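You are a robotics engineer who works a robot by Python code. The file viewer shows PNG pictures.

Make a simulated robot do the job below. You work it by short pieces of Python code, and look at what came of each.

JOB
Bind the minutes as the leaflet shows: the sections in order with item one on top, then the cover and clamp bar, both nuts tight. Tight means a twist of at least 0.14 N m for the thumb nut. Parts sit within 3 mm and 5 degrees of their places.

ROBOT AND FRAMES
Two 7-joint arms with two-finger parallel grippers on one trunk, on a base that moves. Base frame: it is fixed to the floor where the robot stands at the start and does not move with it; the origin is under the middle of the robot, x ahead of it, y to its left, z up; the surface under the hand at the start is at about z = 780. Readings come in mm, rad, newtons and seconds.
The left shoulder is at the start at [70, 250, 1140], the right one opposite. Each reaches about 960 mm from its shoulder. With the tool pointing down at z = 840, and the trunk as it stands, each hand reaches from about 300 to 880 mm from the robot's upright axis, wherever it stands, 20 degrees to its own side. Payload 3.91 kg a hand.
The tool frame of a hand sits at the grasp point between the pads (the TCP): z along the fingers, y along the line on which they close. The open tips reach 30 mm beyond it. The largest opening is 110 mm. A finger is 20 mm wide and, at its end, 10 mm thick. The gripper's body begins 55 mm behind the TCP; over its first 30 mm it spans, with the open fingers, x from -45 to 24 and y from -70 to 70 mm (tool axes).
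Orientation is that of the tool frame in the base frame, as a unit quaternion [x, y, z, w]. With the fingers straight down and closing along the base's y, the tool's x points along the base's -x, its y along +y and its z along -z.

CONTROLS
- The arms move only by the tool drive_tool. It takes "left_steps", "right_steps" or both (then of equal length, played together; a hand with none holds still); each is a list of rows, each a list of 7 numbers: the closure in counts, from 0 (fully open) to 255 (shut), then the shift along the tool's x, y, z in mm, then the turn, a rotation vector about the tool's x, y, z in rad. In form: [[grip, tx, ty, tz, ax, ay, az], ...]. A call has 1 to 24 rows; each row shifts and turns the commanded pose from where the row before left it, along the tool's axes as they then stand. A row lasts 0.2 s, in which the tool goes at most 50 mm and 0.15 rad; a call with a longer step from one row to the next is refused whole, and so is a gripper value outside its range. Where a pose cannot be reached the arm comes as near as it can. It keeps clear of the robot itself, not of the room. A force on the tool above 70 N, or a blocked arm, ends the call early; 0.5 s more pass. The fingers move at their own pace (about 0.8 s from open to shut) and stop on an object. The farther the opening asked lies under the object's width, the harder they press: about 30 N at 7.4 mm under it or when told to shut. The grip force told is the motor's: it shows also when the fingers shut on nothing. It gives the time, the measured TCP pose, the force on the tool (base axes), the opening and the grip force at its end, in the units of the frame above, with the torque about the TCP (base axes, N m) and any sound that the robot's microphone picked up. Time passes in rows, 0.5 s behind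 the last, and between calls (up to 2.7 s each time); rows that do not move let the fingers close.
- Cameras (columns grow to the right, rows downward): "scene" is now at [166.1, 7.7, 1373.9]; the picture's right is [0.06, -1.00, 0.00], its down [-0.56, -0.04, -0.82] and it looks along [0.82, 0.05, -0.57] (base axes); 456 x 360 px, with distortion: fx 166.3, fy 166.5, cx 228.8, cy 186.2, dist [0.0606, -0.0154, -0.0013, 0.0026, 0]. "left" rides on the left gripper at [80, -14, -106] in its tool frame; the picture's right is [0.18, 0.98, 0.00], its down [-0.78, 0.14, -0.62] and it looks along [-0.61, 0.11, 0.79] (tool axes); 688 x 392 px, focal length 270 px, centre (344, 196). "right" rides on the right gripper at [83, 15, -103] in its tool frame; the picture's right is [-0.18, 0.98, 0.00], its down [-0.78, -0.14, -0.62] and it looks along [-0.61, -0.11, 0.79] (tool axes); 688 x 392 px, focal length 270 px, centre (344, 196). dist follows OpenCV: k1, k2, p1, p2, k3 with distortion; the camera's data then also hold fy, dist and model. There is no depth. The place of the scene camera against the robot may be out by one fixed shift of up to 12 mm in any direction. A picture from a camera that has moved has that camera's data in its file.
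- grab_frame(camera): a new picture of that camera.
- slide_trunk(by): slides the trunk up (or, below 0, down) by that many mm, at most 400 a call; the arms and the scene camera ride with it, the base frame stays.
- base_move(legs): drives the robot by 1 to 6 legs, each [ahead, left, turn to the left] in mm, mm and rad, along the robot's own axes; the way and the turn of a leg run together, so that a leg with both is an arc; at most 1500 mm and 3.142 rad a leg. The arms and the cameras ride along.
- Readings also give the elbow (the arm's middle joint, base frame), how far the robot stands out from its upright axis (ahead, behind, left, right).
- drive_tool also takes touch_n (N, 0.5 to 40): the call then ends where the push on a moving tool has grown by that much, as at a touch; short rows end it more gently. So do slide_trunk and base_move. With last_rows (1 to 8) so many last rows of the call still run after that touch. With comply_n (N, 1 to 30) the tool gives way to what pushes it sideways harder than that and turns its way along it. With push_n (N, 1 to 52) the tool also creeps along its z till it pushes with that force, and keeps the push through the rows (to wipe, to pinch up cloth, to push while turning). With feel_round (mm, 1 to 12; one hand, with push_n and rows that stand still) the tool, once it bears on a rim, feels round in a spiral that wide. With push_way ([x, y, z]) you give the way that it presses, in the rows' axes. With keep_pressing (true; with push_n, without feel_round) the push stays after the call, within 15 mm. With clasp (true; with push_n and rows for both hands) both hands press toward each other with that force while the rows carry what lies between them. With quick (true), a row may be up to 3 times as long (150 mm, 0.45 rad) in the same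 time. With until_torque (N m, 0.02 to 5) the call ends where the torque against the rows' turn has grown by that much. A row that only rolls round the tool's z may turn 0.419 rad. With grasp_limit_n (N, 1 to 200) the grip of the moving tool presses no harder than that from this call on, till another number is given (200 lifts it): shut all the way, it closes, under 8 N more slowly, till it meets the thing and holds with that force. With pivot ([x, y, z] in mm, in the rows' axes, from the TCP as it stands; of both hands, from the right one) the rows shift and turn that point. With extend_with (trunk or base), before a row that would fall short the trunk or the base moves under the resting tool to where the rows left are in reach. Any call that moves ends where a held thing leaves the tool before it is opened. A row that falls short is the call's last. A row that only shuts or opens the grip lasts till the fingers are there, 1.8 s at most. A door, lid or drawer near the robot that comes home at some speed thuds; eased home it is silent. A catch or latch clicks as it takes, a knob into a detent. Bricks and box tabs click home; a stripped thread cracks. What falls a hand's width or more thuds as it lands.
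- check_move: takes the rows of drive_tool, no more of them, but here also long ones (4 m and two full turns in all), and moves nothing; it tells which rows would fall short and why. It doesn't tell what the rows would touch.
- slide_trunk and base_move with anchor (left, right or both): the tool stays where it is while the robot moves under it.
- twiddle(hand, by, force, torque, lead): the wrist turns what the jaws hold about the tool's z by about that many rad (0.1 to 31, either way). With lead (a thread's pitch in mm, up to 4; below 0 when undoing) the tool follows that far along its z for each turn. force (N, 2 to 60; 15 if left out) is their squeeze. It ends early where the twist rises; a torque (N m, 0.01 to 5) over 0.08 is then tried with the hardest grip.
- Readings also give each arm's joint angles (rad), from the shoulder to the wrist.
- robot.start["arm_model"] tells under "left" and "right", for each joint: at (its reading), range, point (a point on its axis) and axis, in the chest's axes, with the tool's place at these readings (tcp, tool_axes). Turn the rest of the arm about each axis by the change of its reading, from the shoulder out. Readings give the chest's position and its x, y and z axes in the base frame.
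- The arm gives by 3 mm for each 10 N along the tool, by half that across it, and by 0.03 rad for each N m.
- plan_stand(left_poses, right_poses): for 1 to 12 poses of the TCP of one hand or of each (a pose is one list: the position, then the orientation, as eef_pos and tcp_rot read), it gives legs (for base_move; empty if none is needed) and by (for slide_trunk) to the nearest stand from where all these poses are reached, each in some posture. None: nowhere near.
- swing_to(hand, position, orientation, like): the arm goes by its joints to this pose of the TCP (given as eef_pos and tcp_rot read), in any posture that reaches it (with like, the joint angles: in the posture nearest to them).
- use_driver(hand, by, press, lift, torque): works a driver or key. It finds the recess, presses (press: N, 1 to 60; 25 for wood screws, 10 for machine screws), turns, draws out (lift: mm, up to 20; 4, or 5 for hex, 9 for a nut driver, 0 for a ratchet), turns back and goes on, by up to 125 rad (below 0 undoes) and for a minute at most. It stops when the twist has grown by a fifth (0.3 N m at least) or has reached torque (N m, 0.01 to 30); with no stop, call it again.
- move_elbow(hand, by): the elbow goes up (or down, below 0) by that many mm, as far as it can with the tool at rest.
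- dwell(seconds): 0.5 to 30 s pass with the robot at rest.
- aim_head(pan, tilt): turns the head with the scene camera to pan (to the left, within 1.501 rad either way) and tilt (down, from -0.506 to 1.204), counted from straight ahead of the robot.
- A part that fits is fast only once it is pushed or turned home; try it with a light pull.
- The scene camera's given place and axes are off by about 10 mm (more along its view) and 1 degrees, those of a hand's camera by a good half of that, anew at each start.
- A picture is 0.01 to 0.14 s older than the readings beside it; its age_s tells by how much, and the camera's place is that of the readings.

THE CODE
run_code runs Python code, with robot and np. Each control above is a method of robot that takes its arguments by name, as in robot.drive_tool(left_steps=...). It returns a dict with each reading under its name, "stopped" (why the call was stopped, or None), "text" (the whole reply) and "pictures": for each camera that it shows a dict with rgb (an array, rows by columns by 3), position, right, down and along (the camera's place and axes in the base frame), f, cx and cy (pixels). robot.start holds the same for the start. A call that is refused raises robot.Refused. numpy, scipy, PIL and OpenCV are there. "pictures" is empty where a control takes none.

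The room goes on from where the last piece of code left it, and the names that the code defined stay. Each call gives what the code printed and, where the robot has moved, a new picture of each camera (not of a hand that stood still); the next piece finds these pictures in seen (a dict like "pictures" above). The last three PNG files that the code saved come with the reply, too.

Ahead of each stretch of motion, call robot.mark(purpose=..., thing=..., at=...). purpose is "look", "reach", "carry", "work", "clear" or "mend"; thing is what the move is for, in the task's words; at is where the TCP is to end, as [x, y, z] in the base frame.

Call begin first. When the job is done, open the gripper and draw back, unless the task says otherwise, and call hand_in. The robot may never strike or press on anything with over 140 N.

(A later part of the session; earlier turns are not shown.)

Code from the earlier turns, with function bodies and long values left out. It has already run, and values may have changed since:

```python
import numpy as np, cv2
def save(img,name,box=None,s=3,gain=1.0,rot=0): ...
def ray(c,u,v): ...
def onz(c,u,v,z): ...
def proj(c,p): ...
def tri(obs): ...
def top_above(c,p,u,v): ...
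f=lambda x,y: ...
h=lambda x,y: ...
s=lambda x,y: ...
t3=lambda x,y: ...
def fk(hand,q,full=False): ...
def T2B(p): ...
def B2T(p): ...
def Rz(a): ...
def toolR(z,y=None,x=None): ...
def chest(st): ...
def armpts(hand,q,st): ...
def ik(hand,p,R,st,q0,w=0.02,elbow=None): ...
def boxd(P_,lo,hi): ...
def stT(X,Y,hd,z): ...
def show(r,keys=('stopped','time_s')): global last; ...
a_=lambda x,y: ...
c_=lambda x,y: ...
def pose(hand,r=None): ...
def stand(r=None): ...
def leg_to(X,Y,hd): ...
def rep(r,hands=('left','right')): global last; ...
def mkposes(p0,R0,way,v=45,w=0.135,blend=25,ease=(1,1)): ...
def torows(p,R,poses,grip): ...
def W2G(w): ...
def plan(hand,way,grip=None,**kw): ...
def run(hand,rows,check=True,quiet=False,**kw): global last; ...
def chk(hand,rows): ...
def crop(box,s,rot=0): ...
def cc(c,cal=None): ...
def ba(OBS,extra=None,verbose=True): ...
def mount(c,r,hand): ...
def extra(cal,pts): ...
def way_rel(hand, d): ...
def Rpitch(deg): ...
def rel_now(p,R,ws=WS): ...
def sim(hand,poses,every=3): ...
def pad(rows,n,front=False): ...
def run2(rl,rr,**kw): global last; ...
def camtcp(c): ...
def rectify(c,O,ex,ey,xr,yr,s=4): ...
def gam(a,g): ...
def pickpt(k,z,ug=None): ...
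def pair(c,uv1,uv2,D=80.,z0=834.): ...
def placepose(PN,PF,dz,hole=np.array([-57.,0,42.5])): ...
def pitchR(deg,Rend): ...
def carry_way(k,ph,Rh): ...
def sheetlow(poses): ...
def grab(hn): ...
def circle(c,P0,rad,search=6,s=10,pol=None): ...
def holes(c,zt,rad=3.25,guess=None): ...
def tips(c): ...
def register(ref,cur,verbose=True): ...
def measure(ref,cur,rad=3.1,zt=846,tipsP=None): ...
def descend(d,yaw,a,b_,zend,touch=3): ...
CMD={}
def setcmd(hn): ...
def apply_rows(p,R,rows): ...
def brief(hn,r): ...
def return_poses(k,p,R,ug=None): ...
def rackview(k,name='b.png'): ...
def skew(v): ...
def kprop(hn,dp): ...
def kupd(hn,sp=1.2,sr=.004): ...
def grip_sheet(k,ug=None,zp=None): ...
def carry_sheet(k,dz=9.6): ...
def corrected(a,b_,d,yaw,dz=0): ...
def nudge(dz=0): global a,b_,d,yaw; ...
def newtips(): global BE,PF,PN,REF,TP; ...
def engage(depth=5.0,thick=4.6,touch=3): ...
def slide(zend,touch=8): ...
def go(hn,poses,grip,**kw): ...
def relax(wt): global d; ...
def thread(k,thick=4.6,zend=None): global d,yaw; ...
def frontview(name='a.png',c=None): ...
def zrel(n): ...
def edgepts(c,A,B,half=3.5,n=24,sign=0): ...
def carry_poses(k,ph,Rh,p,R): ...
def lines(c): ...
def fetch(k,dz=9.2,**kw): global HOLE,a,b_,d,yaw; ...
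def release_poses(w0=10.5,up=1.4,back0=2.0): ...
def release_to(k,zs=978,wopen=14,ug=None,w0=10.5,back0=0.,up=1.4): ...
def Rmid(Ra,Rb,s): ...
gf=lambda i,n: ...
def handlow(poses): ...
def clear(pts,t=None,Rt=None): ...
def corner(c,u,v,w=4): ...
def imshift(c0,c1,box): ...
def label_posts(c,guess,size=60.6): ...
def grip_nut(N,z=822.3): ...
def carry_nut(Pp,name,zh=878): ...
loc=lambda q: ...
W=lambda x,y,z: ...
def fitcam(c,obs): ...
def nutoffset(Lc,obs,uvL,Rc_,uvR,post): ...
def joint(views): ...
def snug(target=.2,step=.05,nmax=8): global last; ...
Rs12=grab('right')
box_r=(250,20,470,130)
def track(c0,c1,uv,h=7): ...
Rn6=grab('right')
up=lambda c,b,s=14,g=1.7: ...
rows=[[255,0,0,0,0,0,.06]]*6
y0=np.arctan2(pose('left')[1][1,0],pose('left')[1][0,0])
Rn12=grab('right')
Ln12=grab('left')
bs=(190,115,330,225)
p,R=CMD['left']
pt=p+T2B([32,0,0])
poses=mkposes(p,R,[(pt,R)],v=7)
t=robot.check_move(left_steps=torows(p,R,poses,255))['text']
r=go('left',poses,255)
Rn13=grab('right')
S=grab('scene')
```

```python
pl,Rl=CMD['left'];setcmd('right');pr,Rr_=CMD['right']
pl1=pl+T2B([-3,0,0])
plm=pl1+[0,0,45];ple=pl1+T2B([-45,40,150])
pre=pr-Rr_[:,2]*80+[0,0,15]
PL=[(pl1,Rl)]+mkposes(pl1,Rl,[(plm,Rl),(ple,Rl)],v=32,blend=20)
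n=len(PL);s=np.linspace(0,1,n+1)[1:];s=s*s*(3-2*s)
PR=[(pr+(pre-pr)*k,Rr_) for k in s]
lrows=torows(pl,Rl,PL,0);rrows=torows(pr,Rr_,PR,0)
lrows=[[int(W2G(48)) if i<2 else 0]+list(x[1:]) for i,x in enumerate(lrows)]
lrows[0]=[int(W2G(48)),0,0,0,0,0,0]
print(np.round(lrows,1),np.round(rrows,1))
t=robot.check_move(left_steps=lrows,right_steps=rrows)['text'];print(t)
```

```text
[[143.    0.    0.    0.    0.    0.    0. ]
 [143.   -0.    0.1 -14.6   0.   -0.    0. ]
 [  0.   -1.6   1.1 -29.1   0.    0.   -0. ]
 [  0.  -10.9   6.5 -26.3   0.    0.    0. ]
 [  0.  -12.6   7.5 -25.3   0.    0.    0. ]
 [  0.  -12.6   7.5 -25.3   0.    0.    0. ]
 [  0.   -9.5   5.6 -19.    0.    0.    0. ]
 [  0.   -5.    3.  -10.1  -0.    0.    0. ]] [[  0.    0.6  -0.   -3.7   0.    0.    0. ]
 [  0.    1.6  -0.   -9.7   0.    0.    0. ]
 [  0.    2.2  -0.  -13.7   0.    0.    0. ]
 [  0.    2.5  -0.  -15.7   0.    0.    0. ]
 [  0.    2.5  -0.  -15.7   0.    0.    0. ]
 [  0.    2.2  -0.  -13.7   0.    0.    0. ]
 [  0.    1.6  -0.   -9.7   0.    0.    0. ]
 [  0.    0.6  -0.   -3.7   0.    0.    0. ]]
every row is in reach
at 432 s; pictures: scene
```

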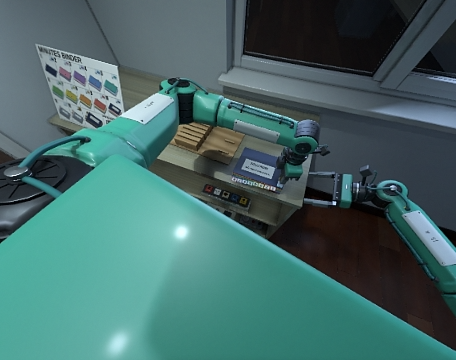

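```python
rrows=[list(x) for x in rrows]
rrows[1]=[0]+list(np.array(rrows[0][1:])+np.array(rrows[1][1:]));rrows[0]=[0,0,0,0,0,0,0]
robot.mark(purpose='clear',thing='bound minutes',at=ple.round().tolist())
r=robot.drive_tool(left_steps=lrows,right_steps=rrows);last=r;setcmd('left');setcmd('right')
print(r['text'])
Le=grab('left');Re=grab('right');Se=grab('scene')
save(Le['rgb'],'a.png',None,2,1.4);save(Re['rgb'],'b.png',(240,0,500,150),5,1.3);save(Se['rgb'],'c.png',bs,9,1.4)
```

```text
time_s: 435.6
left_eef_pos: [501.3, -479.6, 1012.1]
left_tcp_rot: [0.778, -0.628, -0.002, 0.004]
left_force: [-0.8, 0.9, -1.0]
left_ft_torque: [-0.01, -0.02, -0.01]
left_grip_width: 110.0
left_finger_force: 0.1
left_joint angles: [1.442, 0.532, -1.422, 2.026, 1.511, -1.688, -2.737]
left_elbow: [544.2, -113.7, 1159.2]
right_eef_pos: [511.5, -714.8, 901.1]
right_tcp_rot: [0.616, 0.557, 0.413, -0.374]
right_force: [-0.6, 0.7, 0.1]
right_ft_torque: [0.01, -0.01, -0.02]
right_grip_width: 109.9
right_finger_force: 0.0
right_joint angles: [0.709, 0.794, -0.906, 1.604, -0.983, 1.169, -1.407]
right_elbow: [134.4, -993.4, 988.3]
left joints allow a turn about the tool's z of: [0.175, -5.76]
right joints allow a turn about the tool's z of: [5.236, -1.745]
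trunk travel left (down, up): [-638.0, 302.0]
robot x, y, heading: [23.8, -414.7, -0.279]
stands out: [638.0, 290.0, 506.0, 612.0]
chest position: [26.5, -416.2, 1202.7]
chest axes: [[0.9612, -0.276, -0.0039], [0.276, 0.9612, 0.0006], [0.0035, -0.0017, 1.0]]
head pan, tilt: [0.548, 1.049]
at 436 s; pictures: scene, right, left, a.png, b.png, c.png
```

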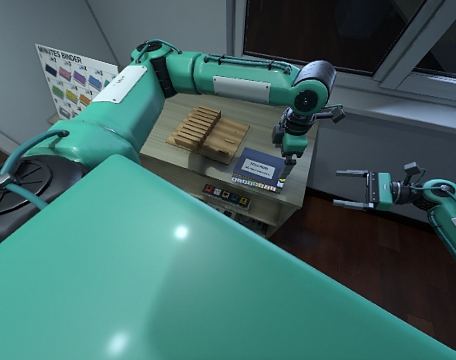

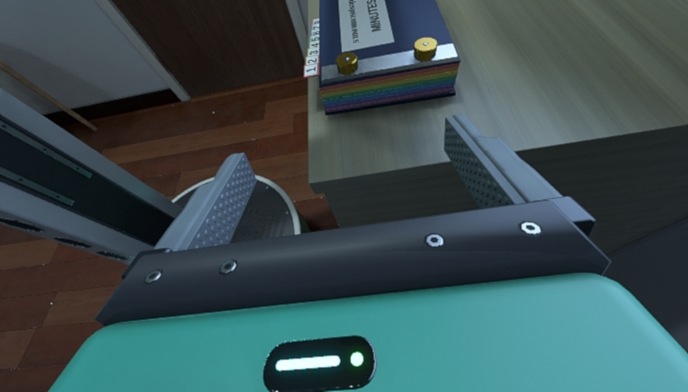

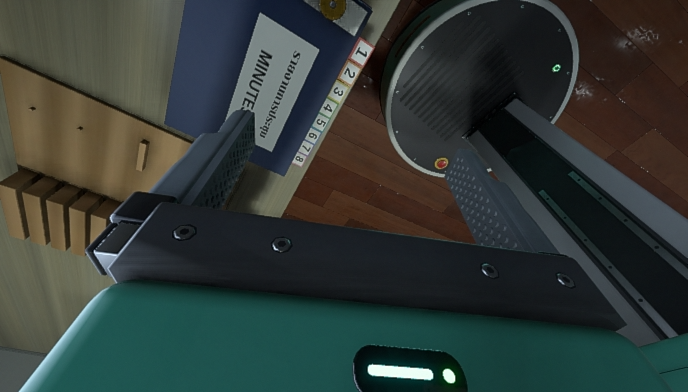

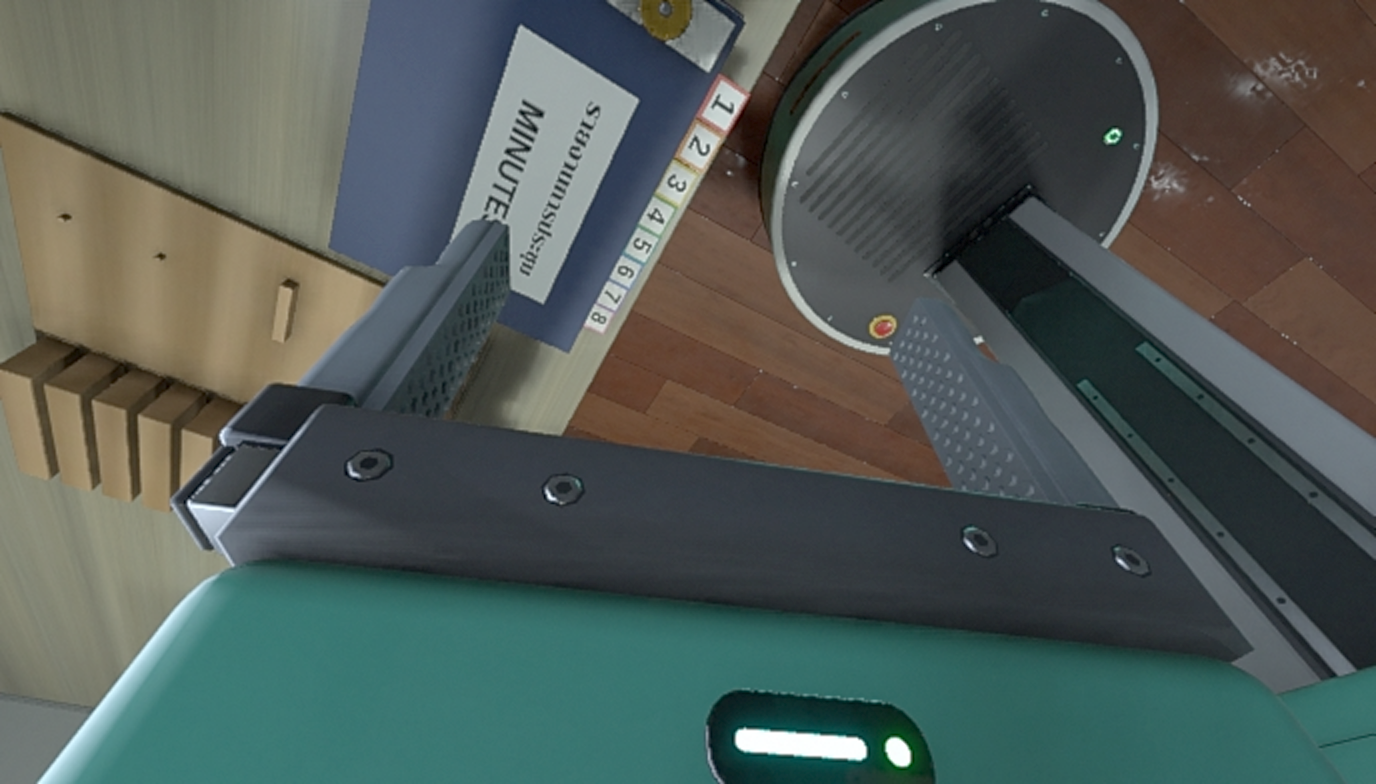

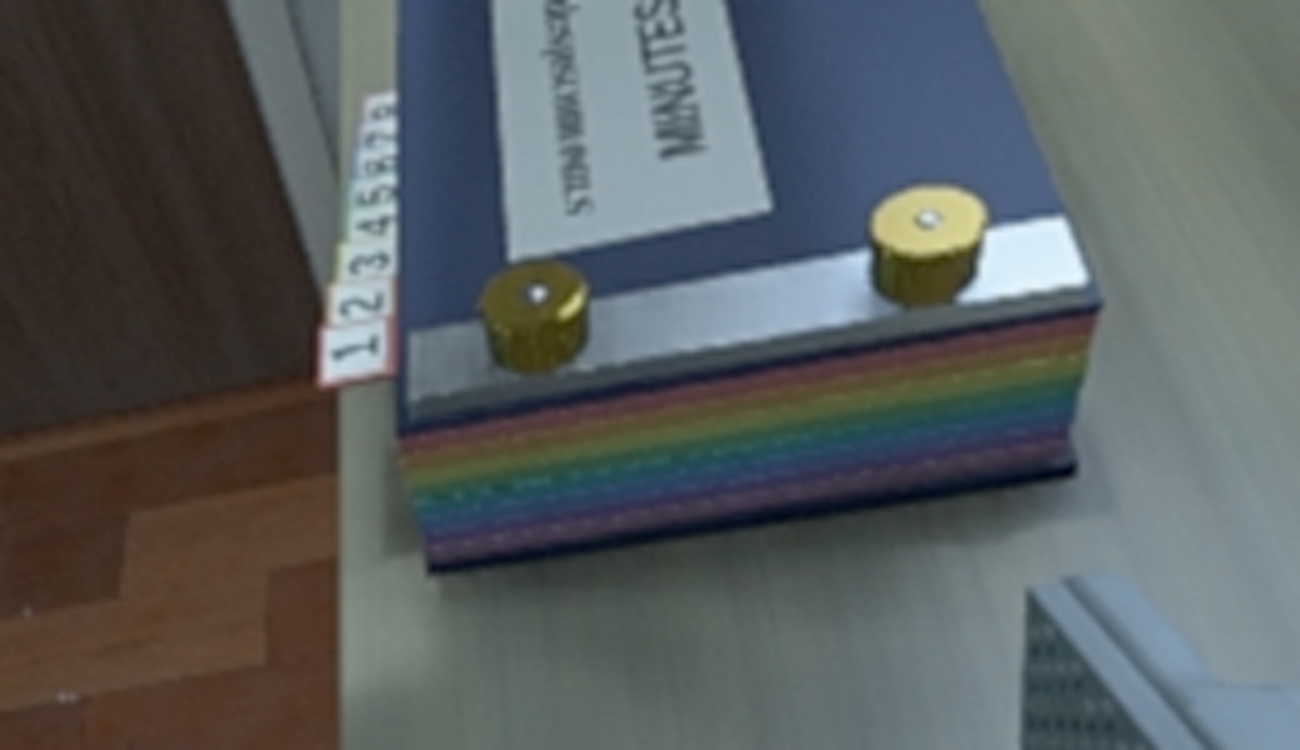

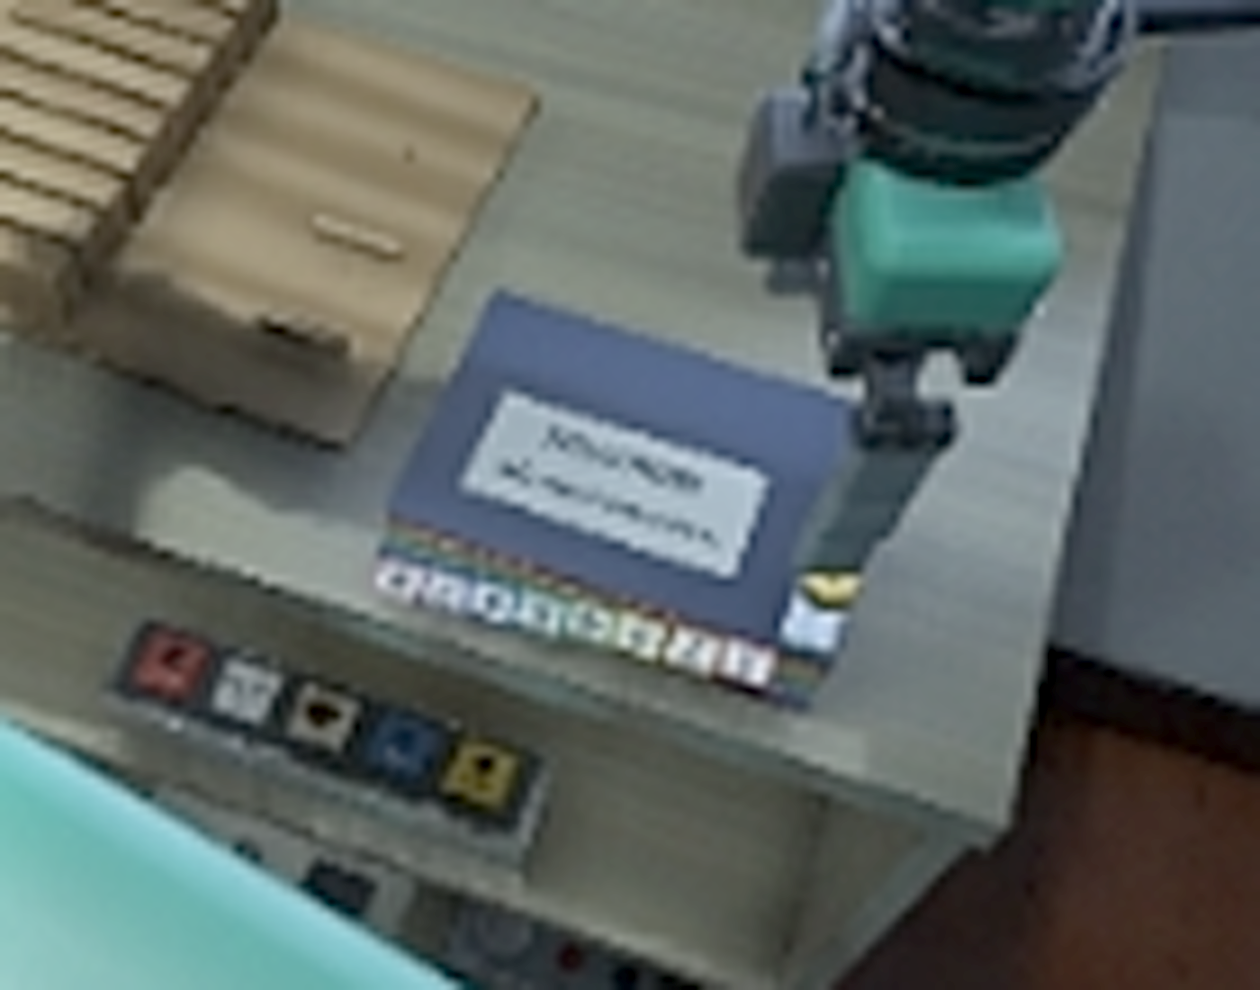

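```python
def avg(hn,n=6):
    cs=[grab(hn) for _ in range(n)];c=dict(cs[0]);c['rgb']=np.mean([x['rgb'] for x in cs],0).round().astype(np.uint8);return c
Re=avg('right')
save(Re['rgb'],'a.png',(310,40,470,125),9,1.8)
save(Rn13['rgb'],'b.png',(295,40,515,145),6.5,1.8)
save(Rs12['rgb'],'c.png',(255,45,475,150),6.5,1.8)
```

```text
at 436 s; pictures: a.png, b.png, c.png
```

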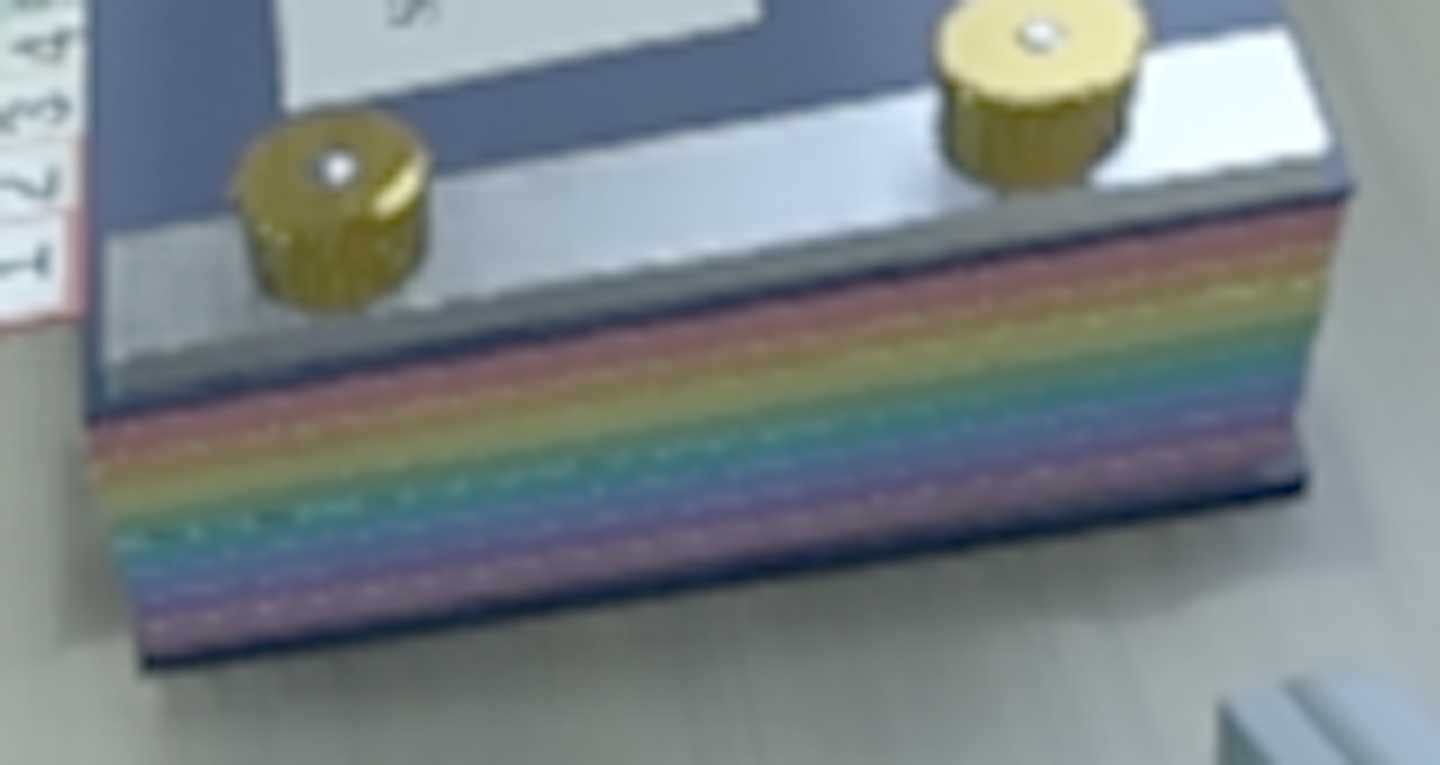

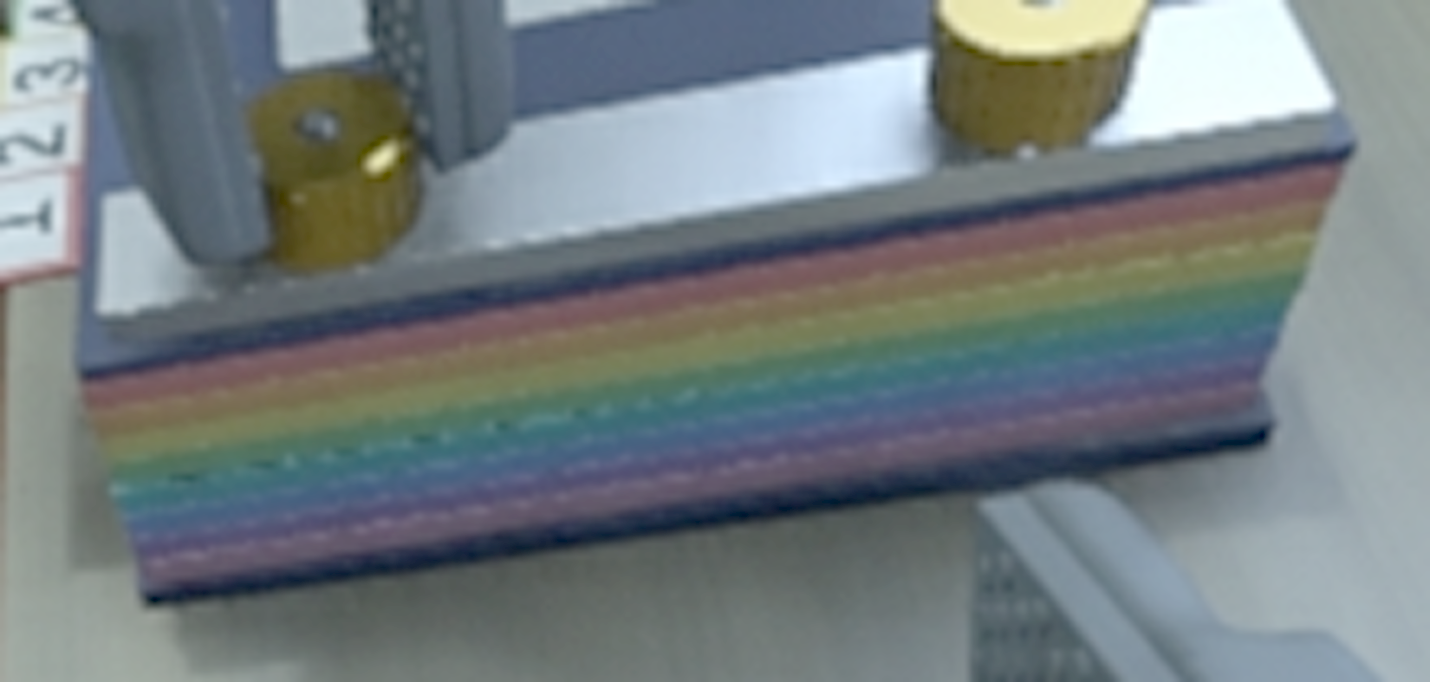

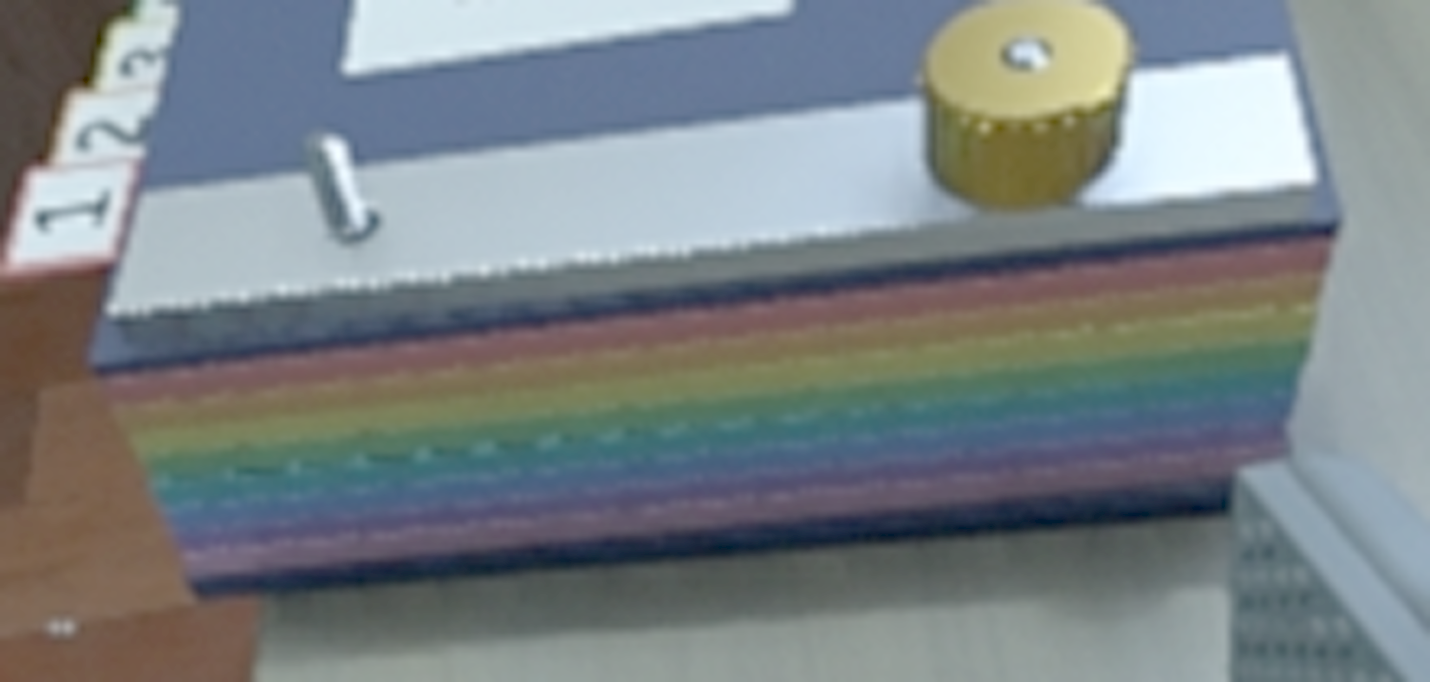

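```python
def edge_pts(c,u0,u1,vguess,sign,ch,half=3):
    # sub-pixel edge along columns
    im=cv2.GaussianBlur(ch(c['rgb'].astype(np.float32)),(0,0),.6);out=[]
    for u in range(u0,u1):
        v=int(round(vguess(u)));g=sign*np.gradient(im[v-half-2:v+half+3,u]);j=2+np.argmax(g[2:-2])
        a,b,c_=g[j-1:j+2];d=a-2*b+c_
        out.append((u,v-half-2+j+(0.5*(a-c_)/d if d<0 else 0)))
    out=np.array(out);k=np.polyfit(out[:,0],out[:,1],1)
    for _ in range(3):
        e=out[:,1]-np.polyval(k,out[:,0]);m=np.abs(e)<max(.25,2*np.median(np.abs(e)));k=np.polyfit(out[m,0],out[m,1],1)
    return k,e[m].std()
cr=crop((310,40,470,125),9)
line=lambda a,b:(lambda u:a[1]+(b[1]-a[1])*(u-a[0])/(b[0]-a[0]))
lum=lambda x:x.sum(2);red=lambda x:x[...,0]-x[...,2]*.6
C=cc(Re)
def yaw(k,u0,u1,z):
    A=B2T(onz(C,u0,np.polyval(k,u0),z));Bq=B2T(onz(C,u1,np.polyval(k,u1),z));return np.degrees(np.arctan2(Bq[1]-A[1],Bq[0]-A[0])),A.round(1),Bq.round(1)
for name,a,b,sg,ch,z,hf in (('back bottom',(146,672),(1305,496),1,lum,780.5,2),('red top',(90,430),(1345,200),1,red,820,2),('bar top',(110,365),(1330,150),-1,lum,826.5,2),('pink bottom',(146,652),(1295,455),-1,lambda x:x[...,0]-x[...,1],783.5,2)):
    a=cr(*a);b=cr(*b);k,e=edge_pts(Re,int(a[0])+3,int(b[0])-3,line(a,b),sg,ch,hf);print(name,round(e,2),yaw(k,a[0],b[0],z))
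for n_,uv,z in (('back L',(143,672),780.5),('back R',(1306,495),780.5),('cover L',(86,420),822),('cover R',(1354,186),822),('tipN',(337,168),838),('tipF',(1040,35),838),('pinkL',(138,635),788),('pinkR',(1292,425),788)):
    print(n_,B2T(onz(C,*cr(*uv),z)).round(1))
```

```text
back bottom 0.09 (np.float64(-2.5539321253020053), array([ 548.4, -481.3,  780.5]), array([ 697.4, -487.9,  780.5]))
red top 0.09 (np.float64(-1.9347744456051776), array([ 550.8, -480.5,  820. ]), array([ 695.6, -485.4,  820. ]))
bar top 0.11 (np.float64(-2.6335974830990443), array([ 555. , -477.6,  826.5]), array([ 693.2, -484. ,  826.5]))
pink bottom 0.1 (np.float64(-1.5021309913149183), array([ 549.2, -479.6,  783.5]), array([ 696.9, -483.4,  783.5]))
back L [ 548.  -479.4  780.5]
back R [ 697.8 -486.7  780.5]
cover L [ 550.8 -481.7  822. ]
cover R [ 696.3 -485.   822. ]
tipN [ 584.9 -468.1  838. ]
tipF [ 663.6 -470.7  838. ]
pinkL [ 549.1 -480.7  788. ]
pinkR [ 696.  -482.2  788. ]
at 436 s; pictures: none, as the robot has not moved
```

Request:
hand_in()

```text
Handed in.
```

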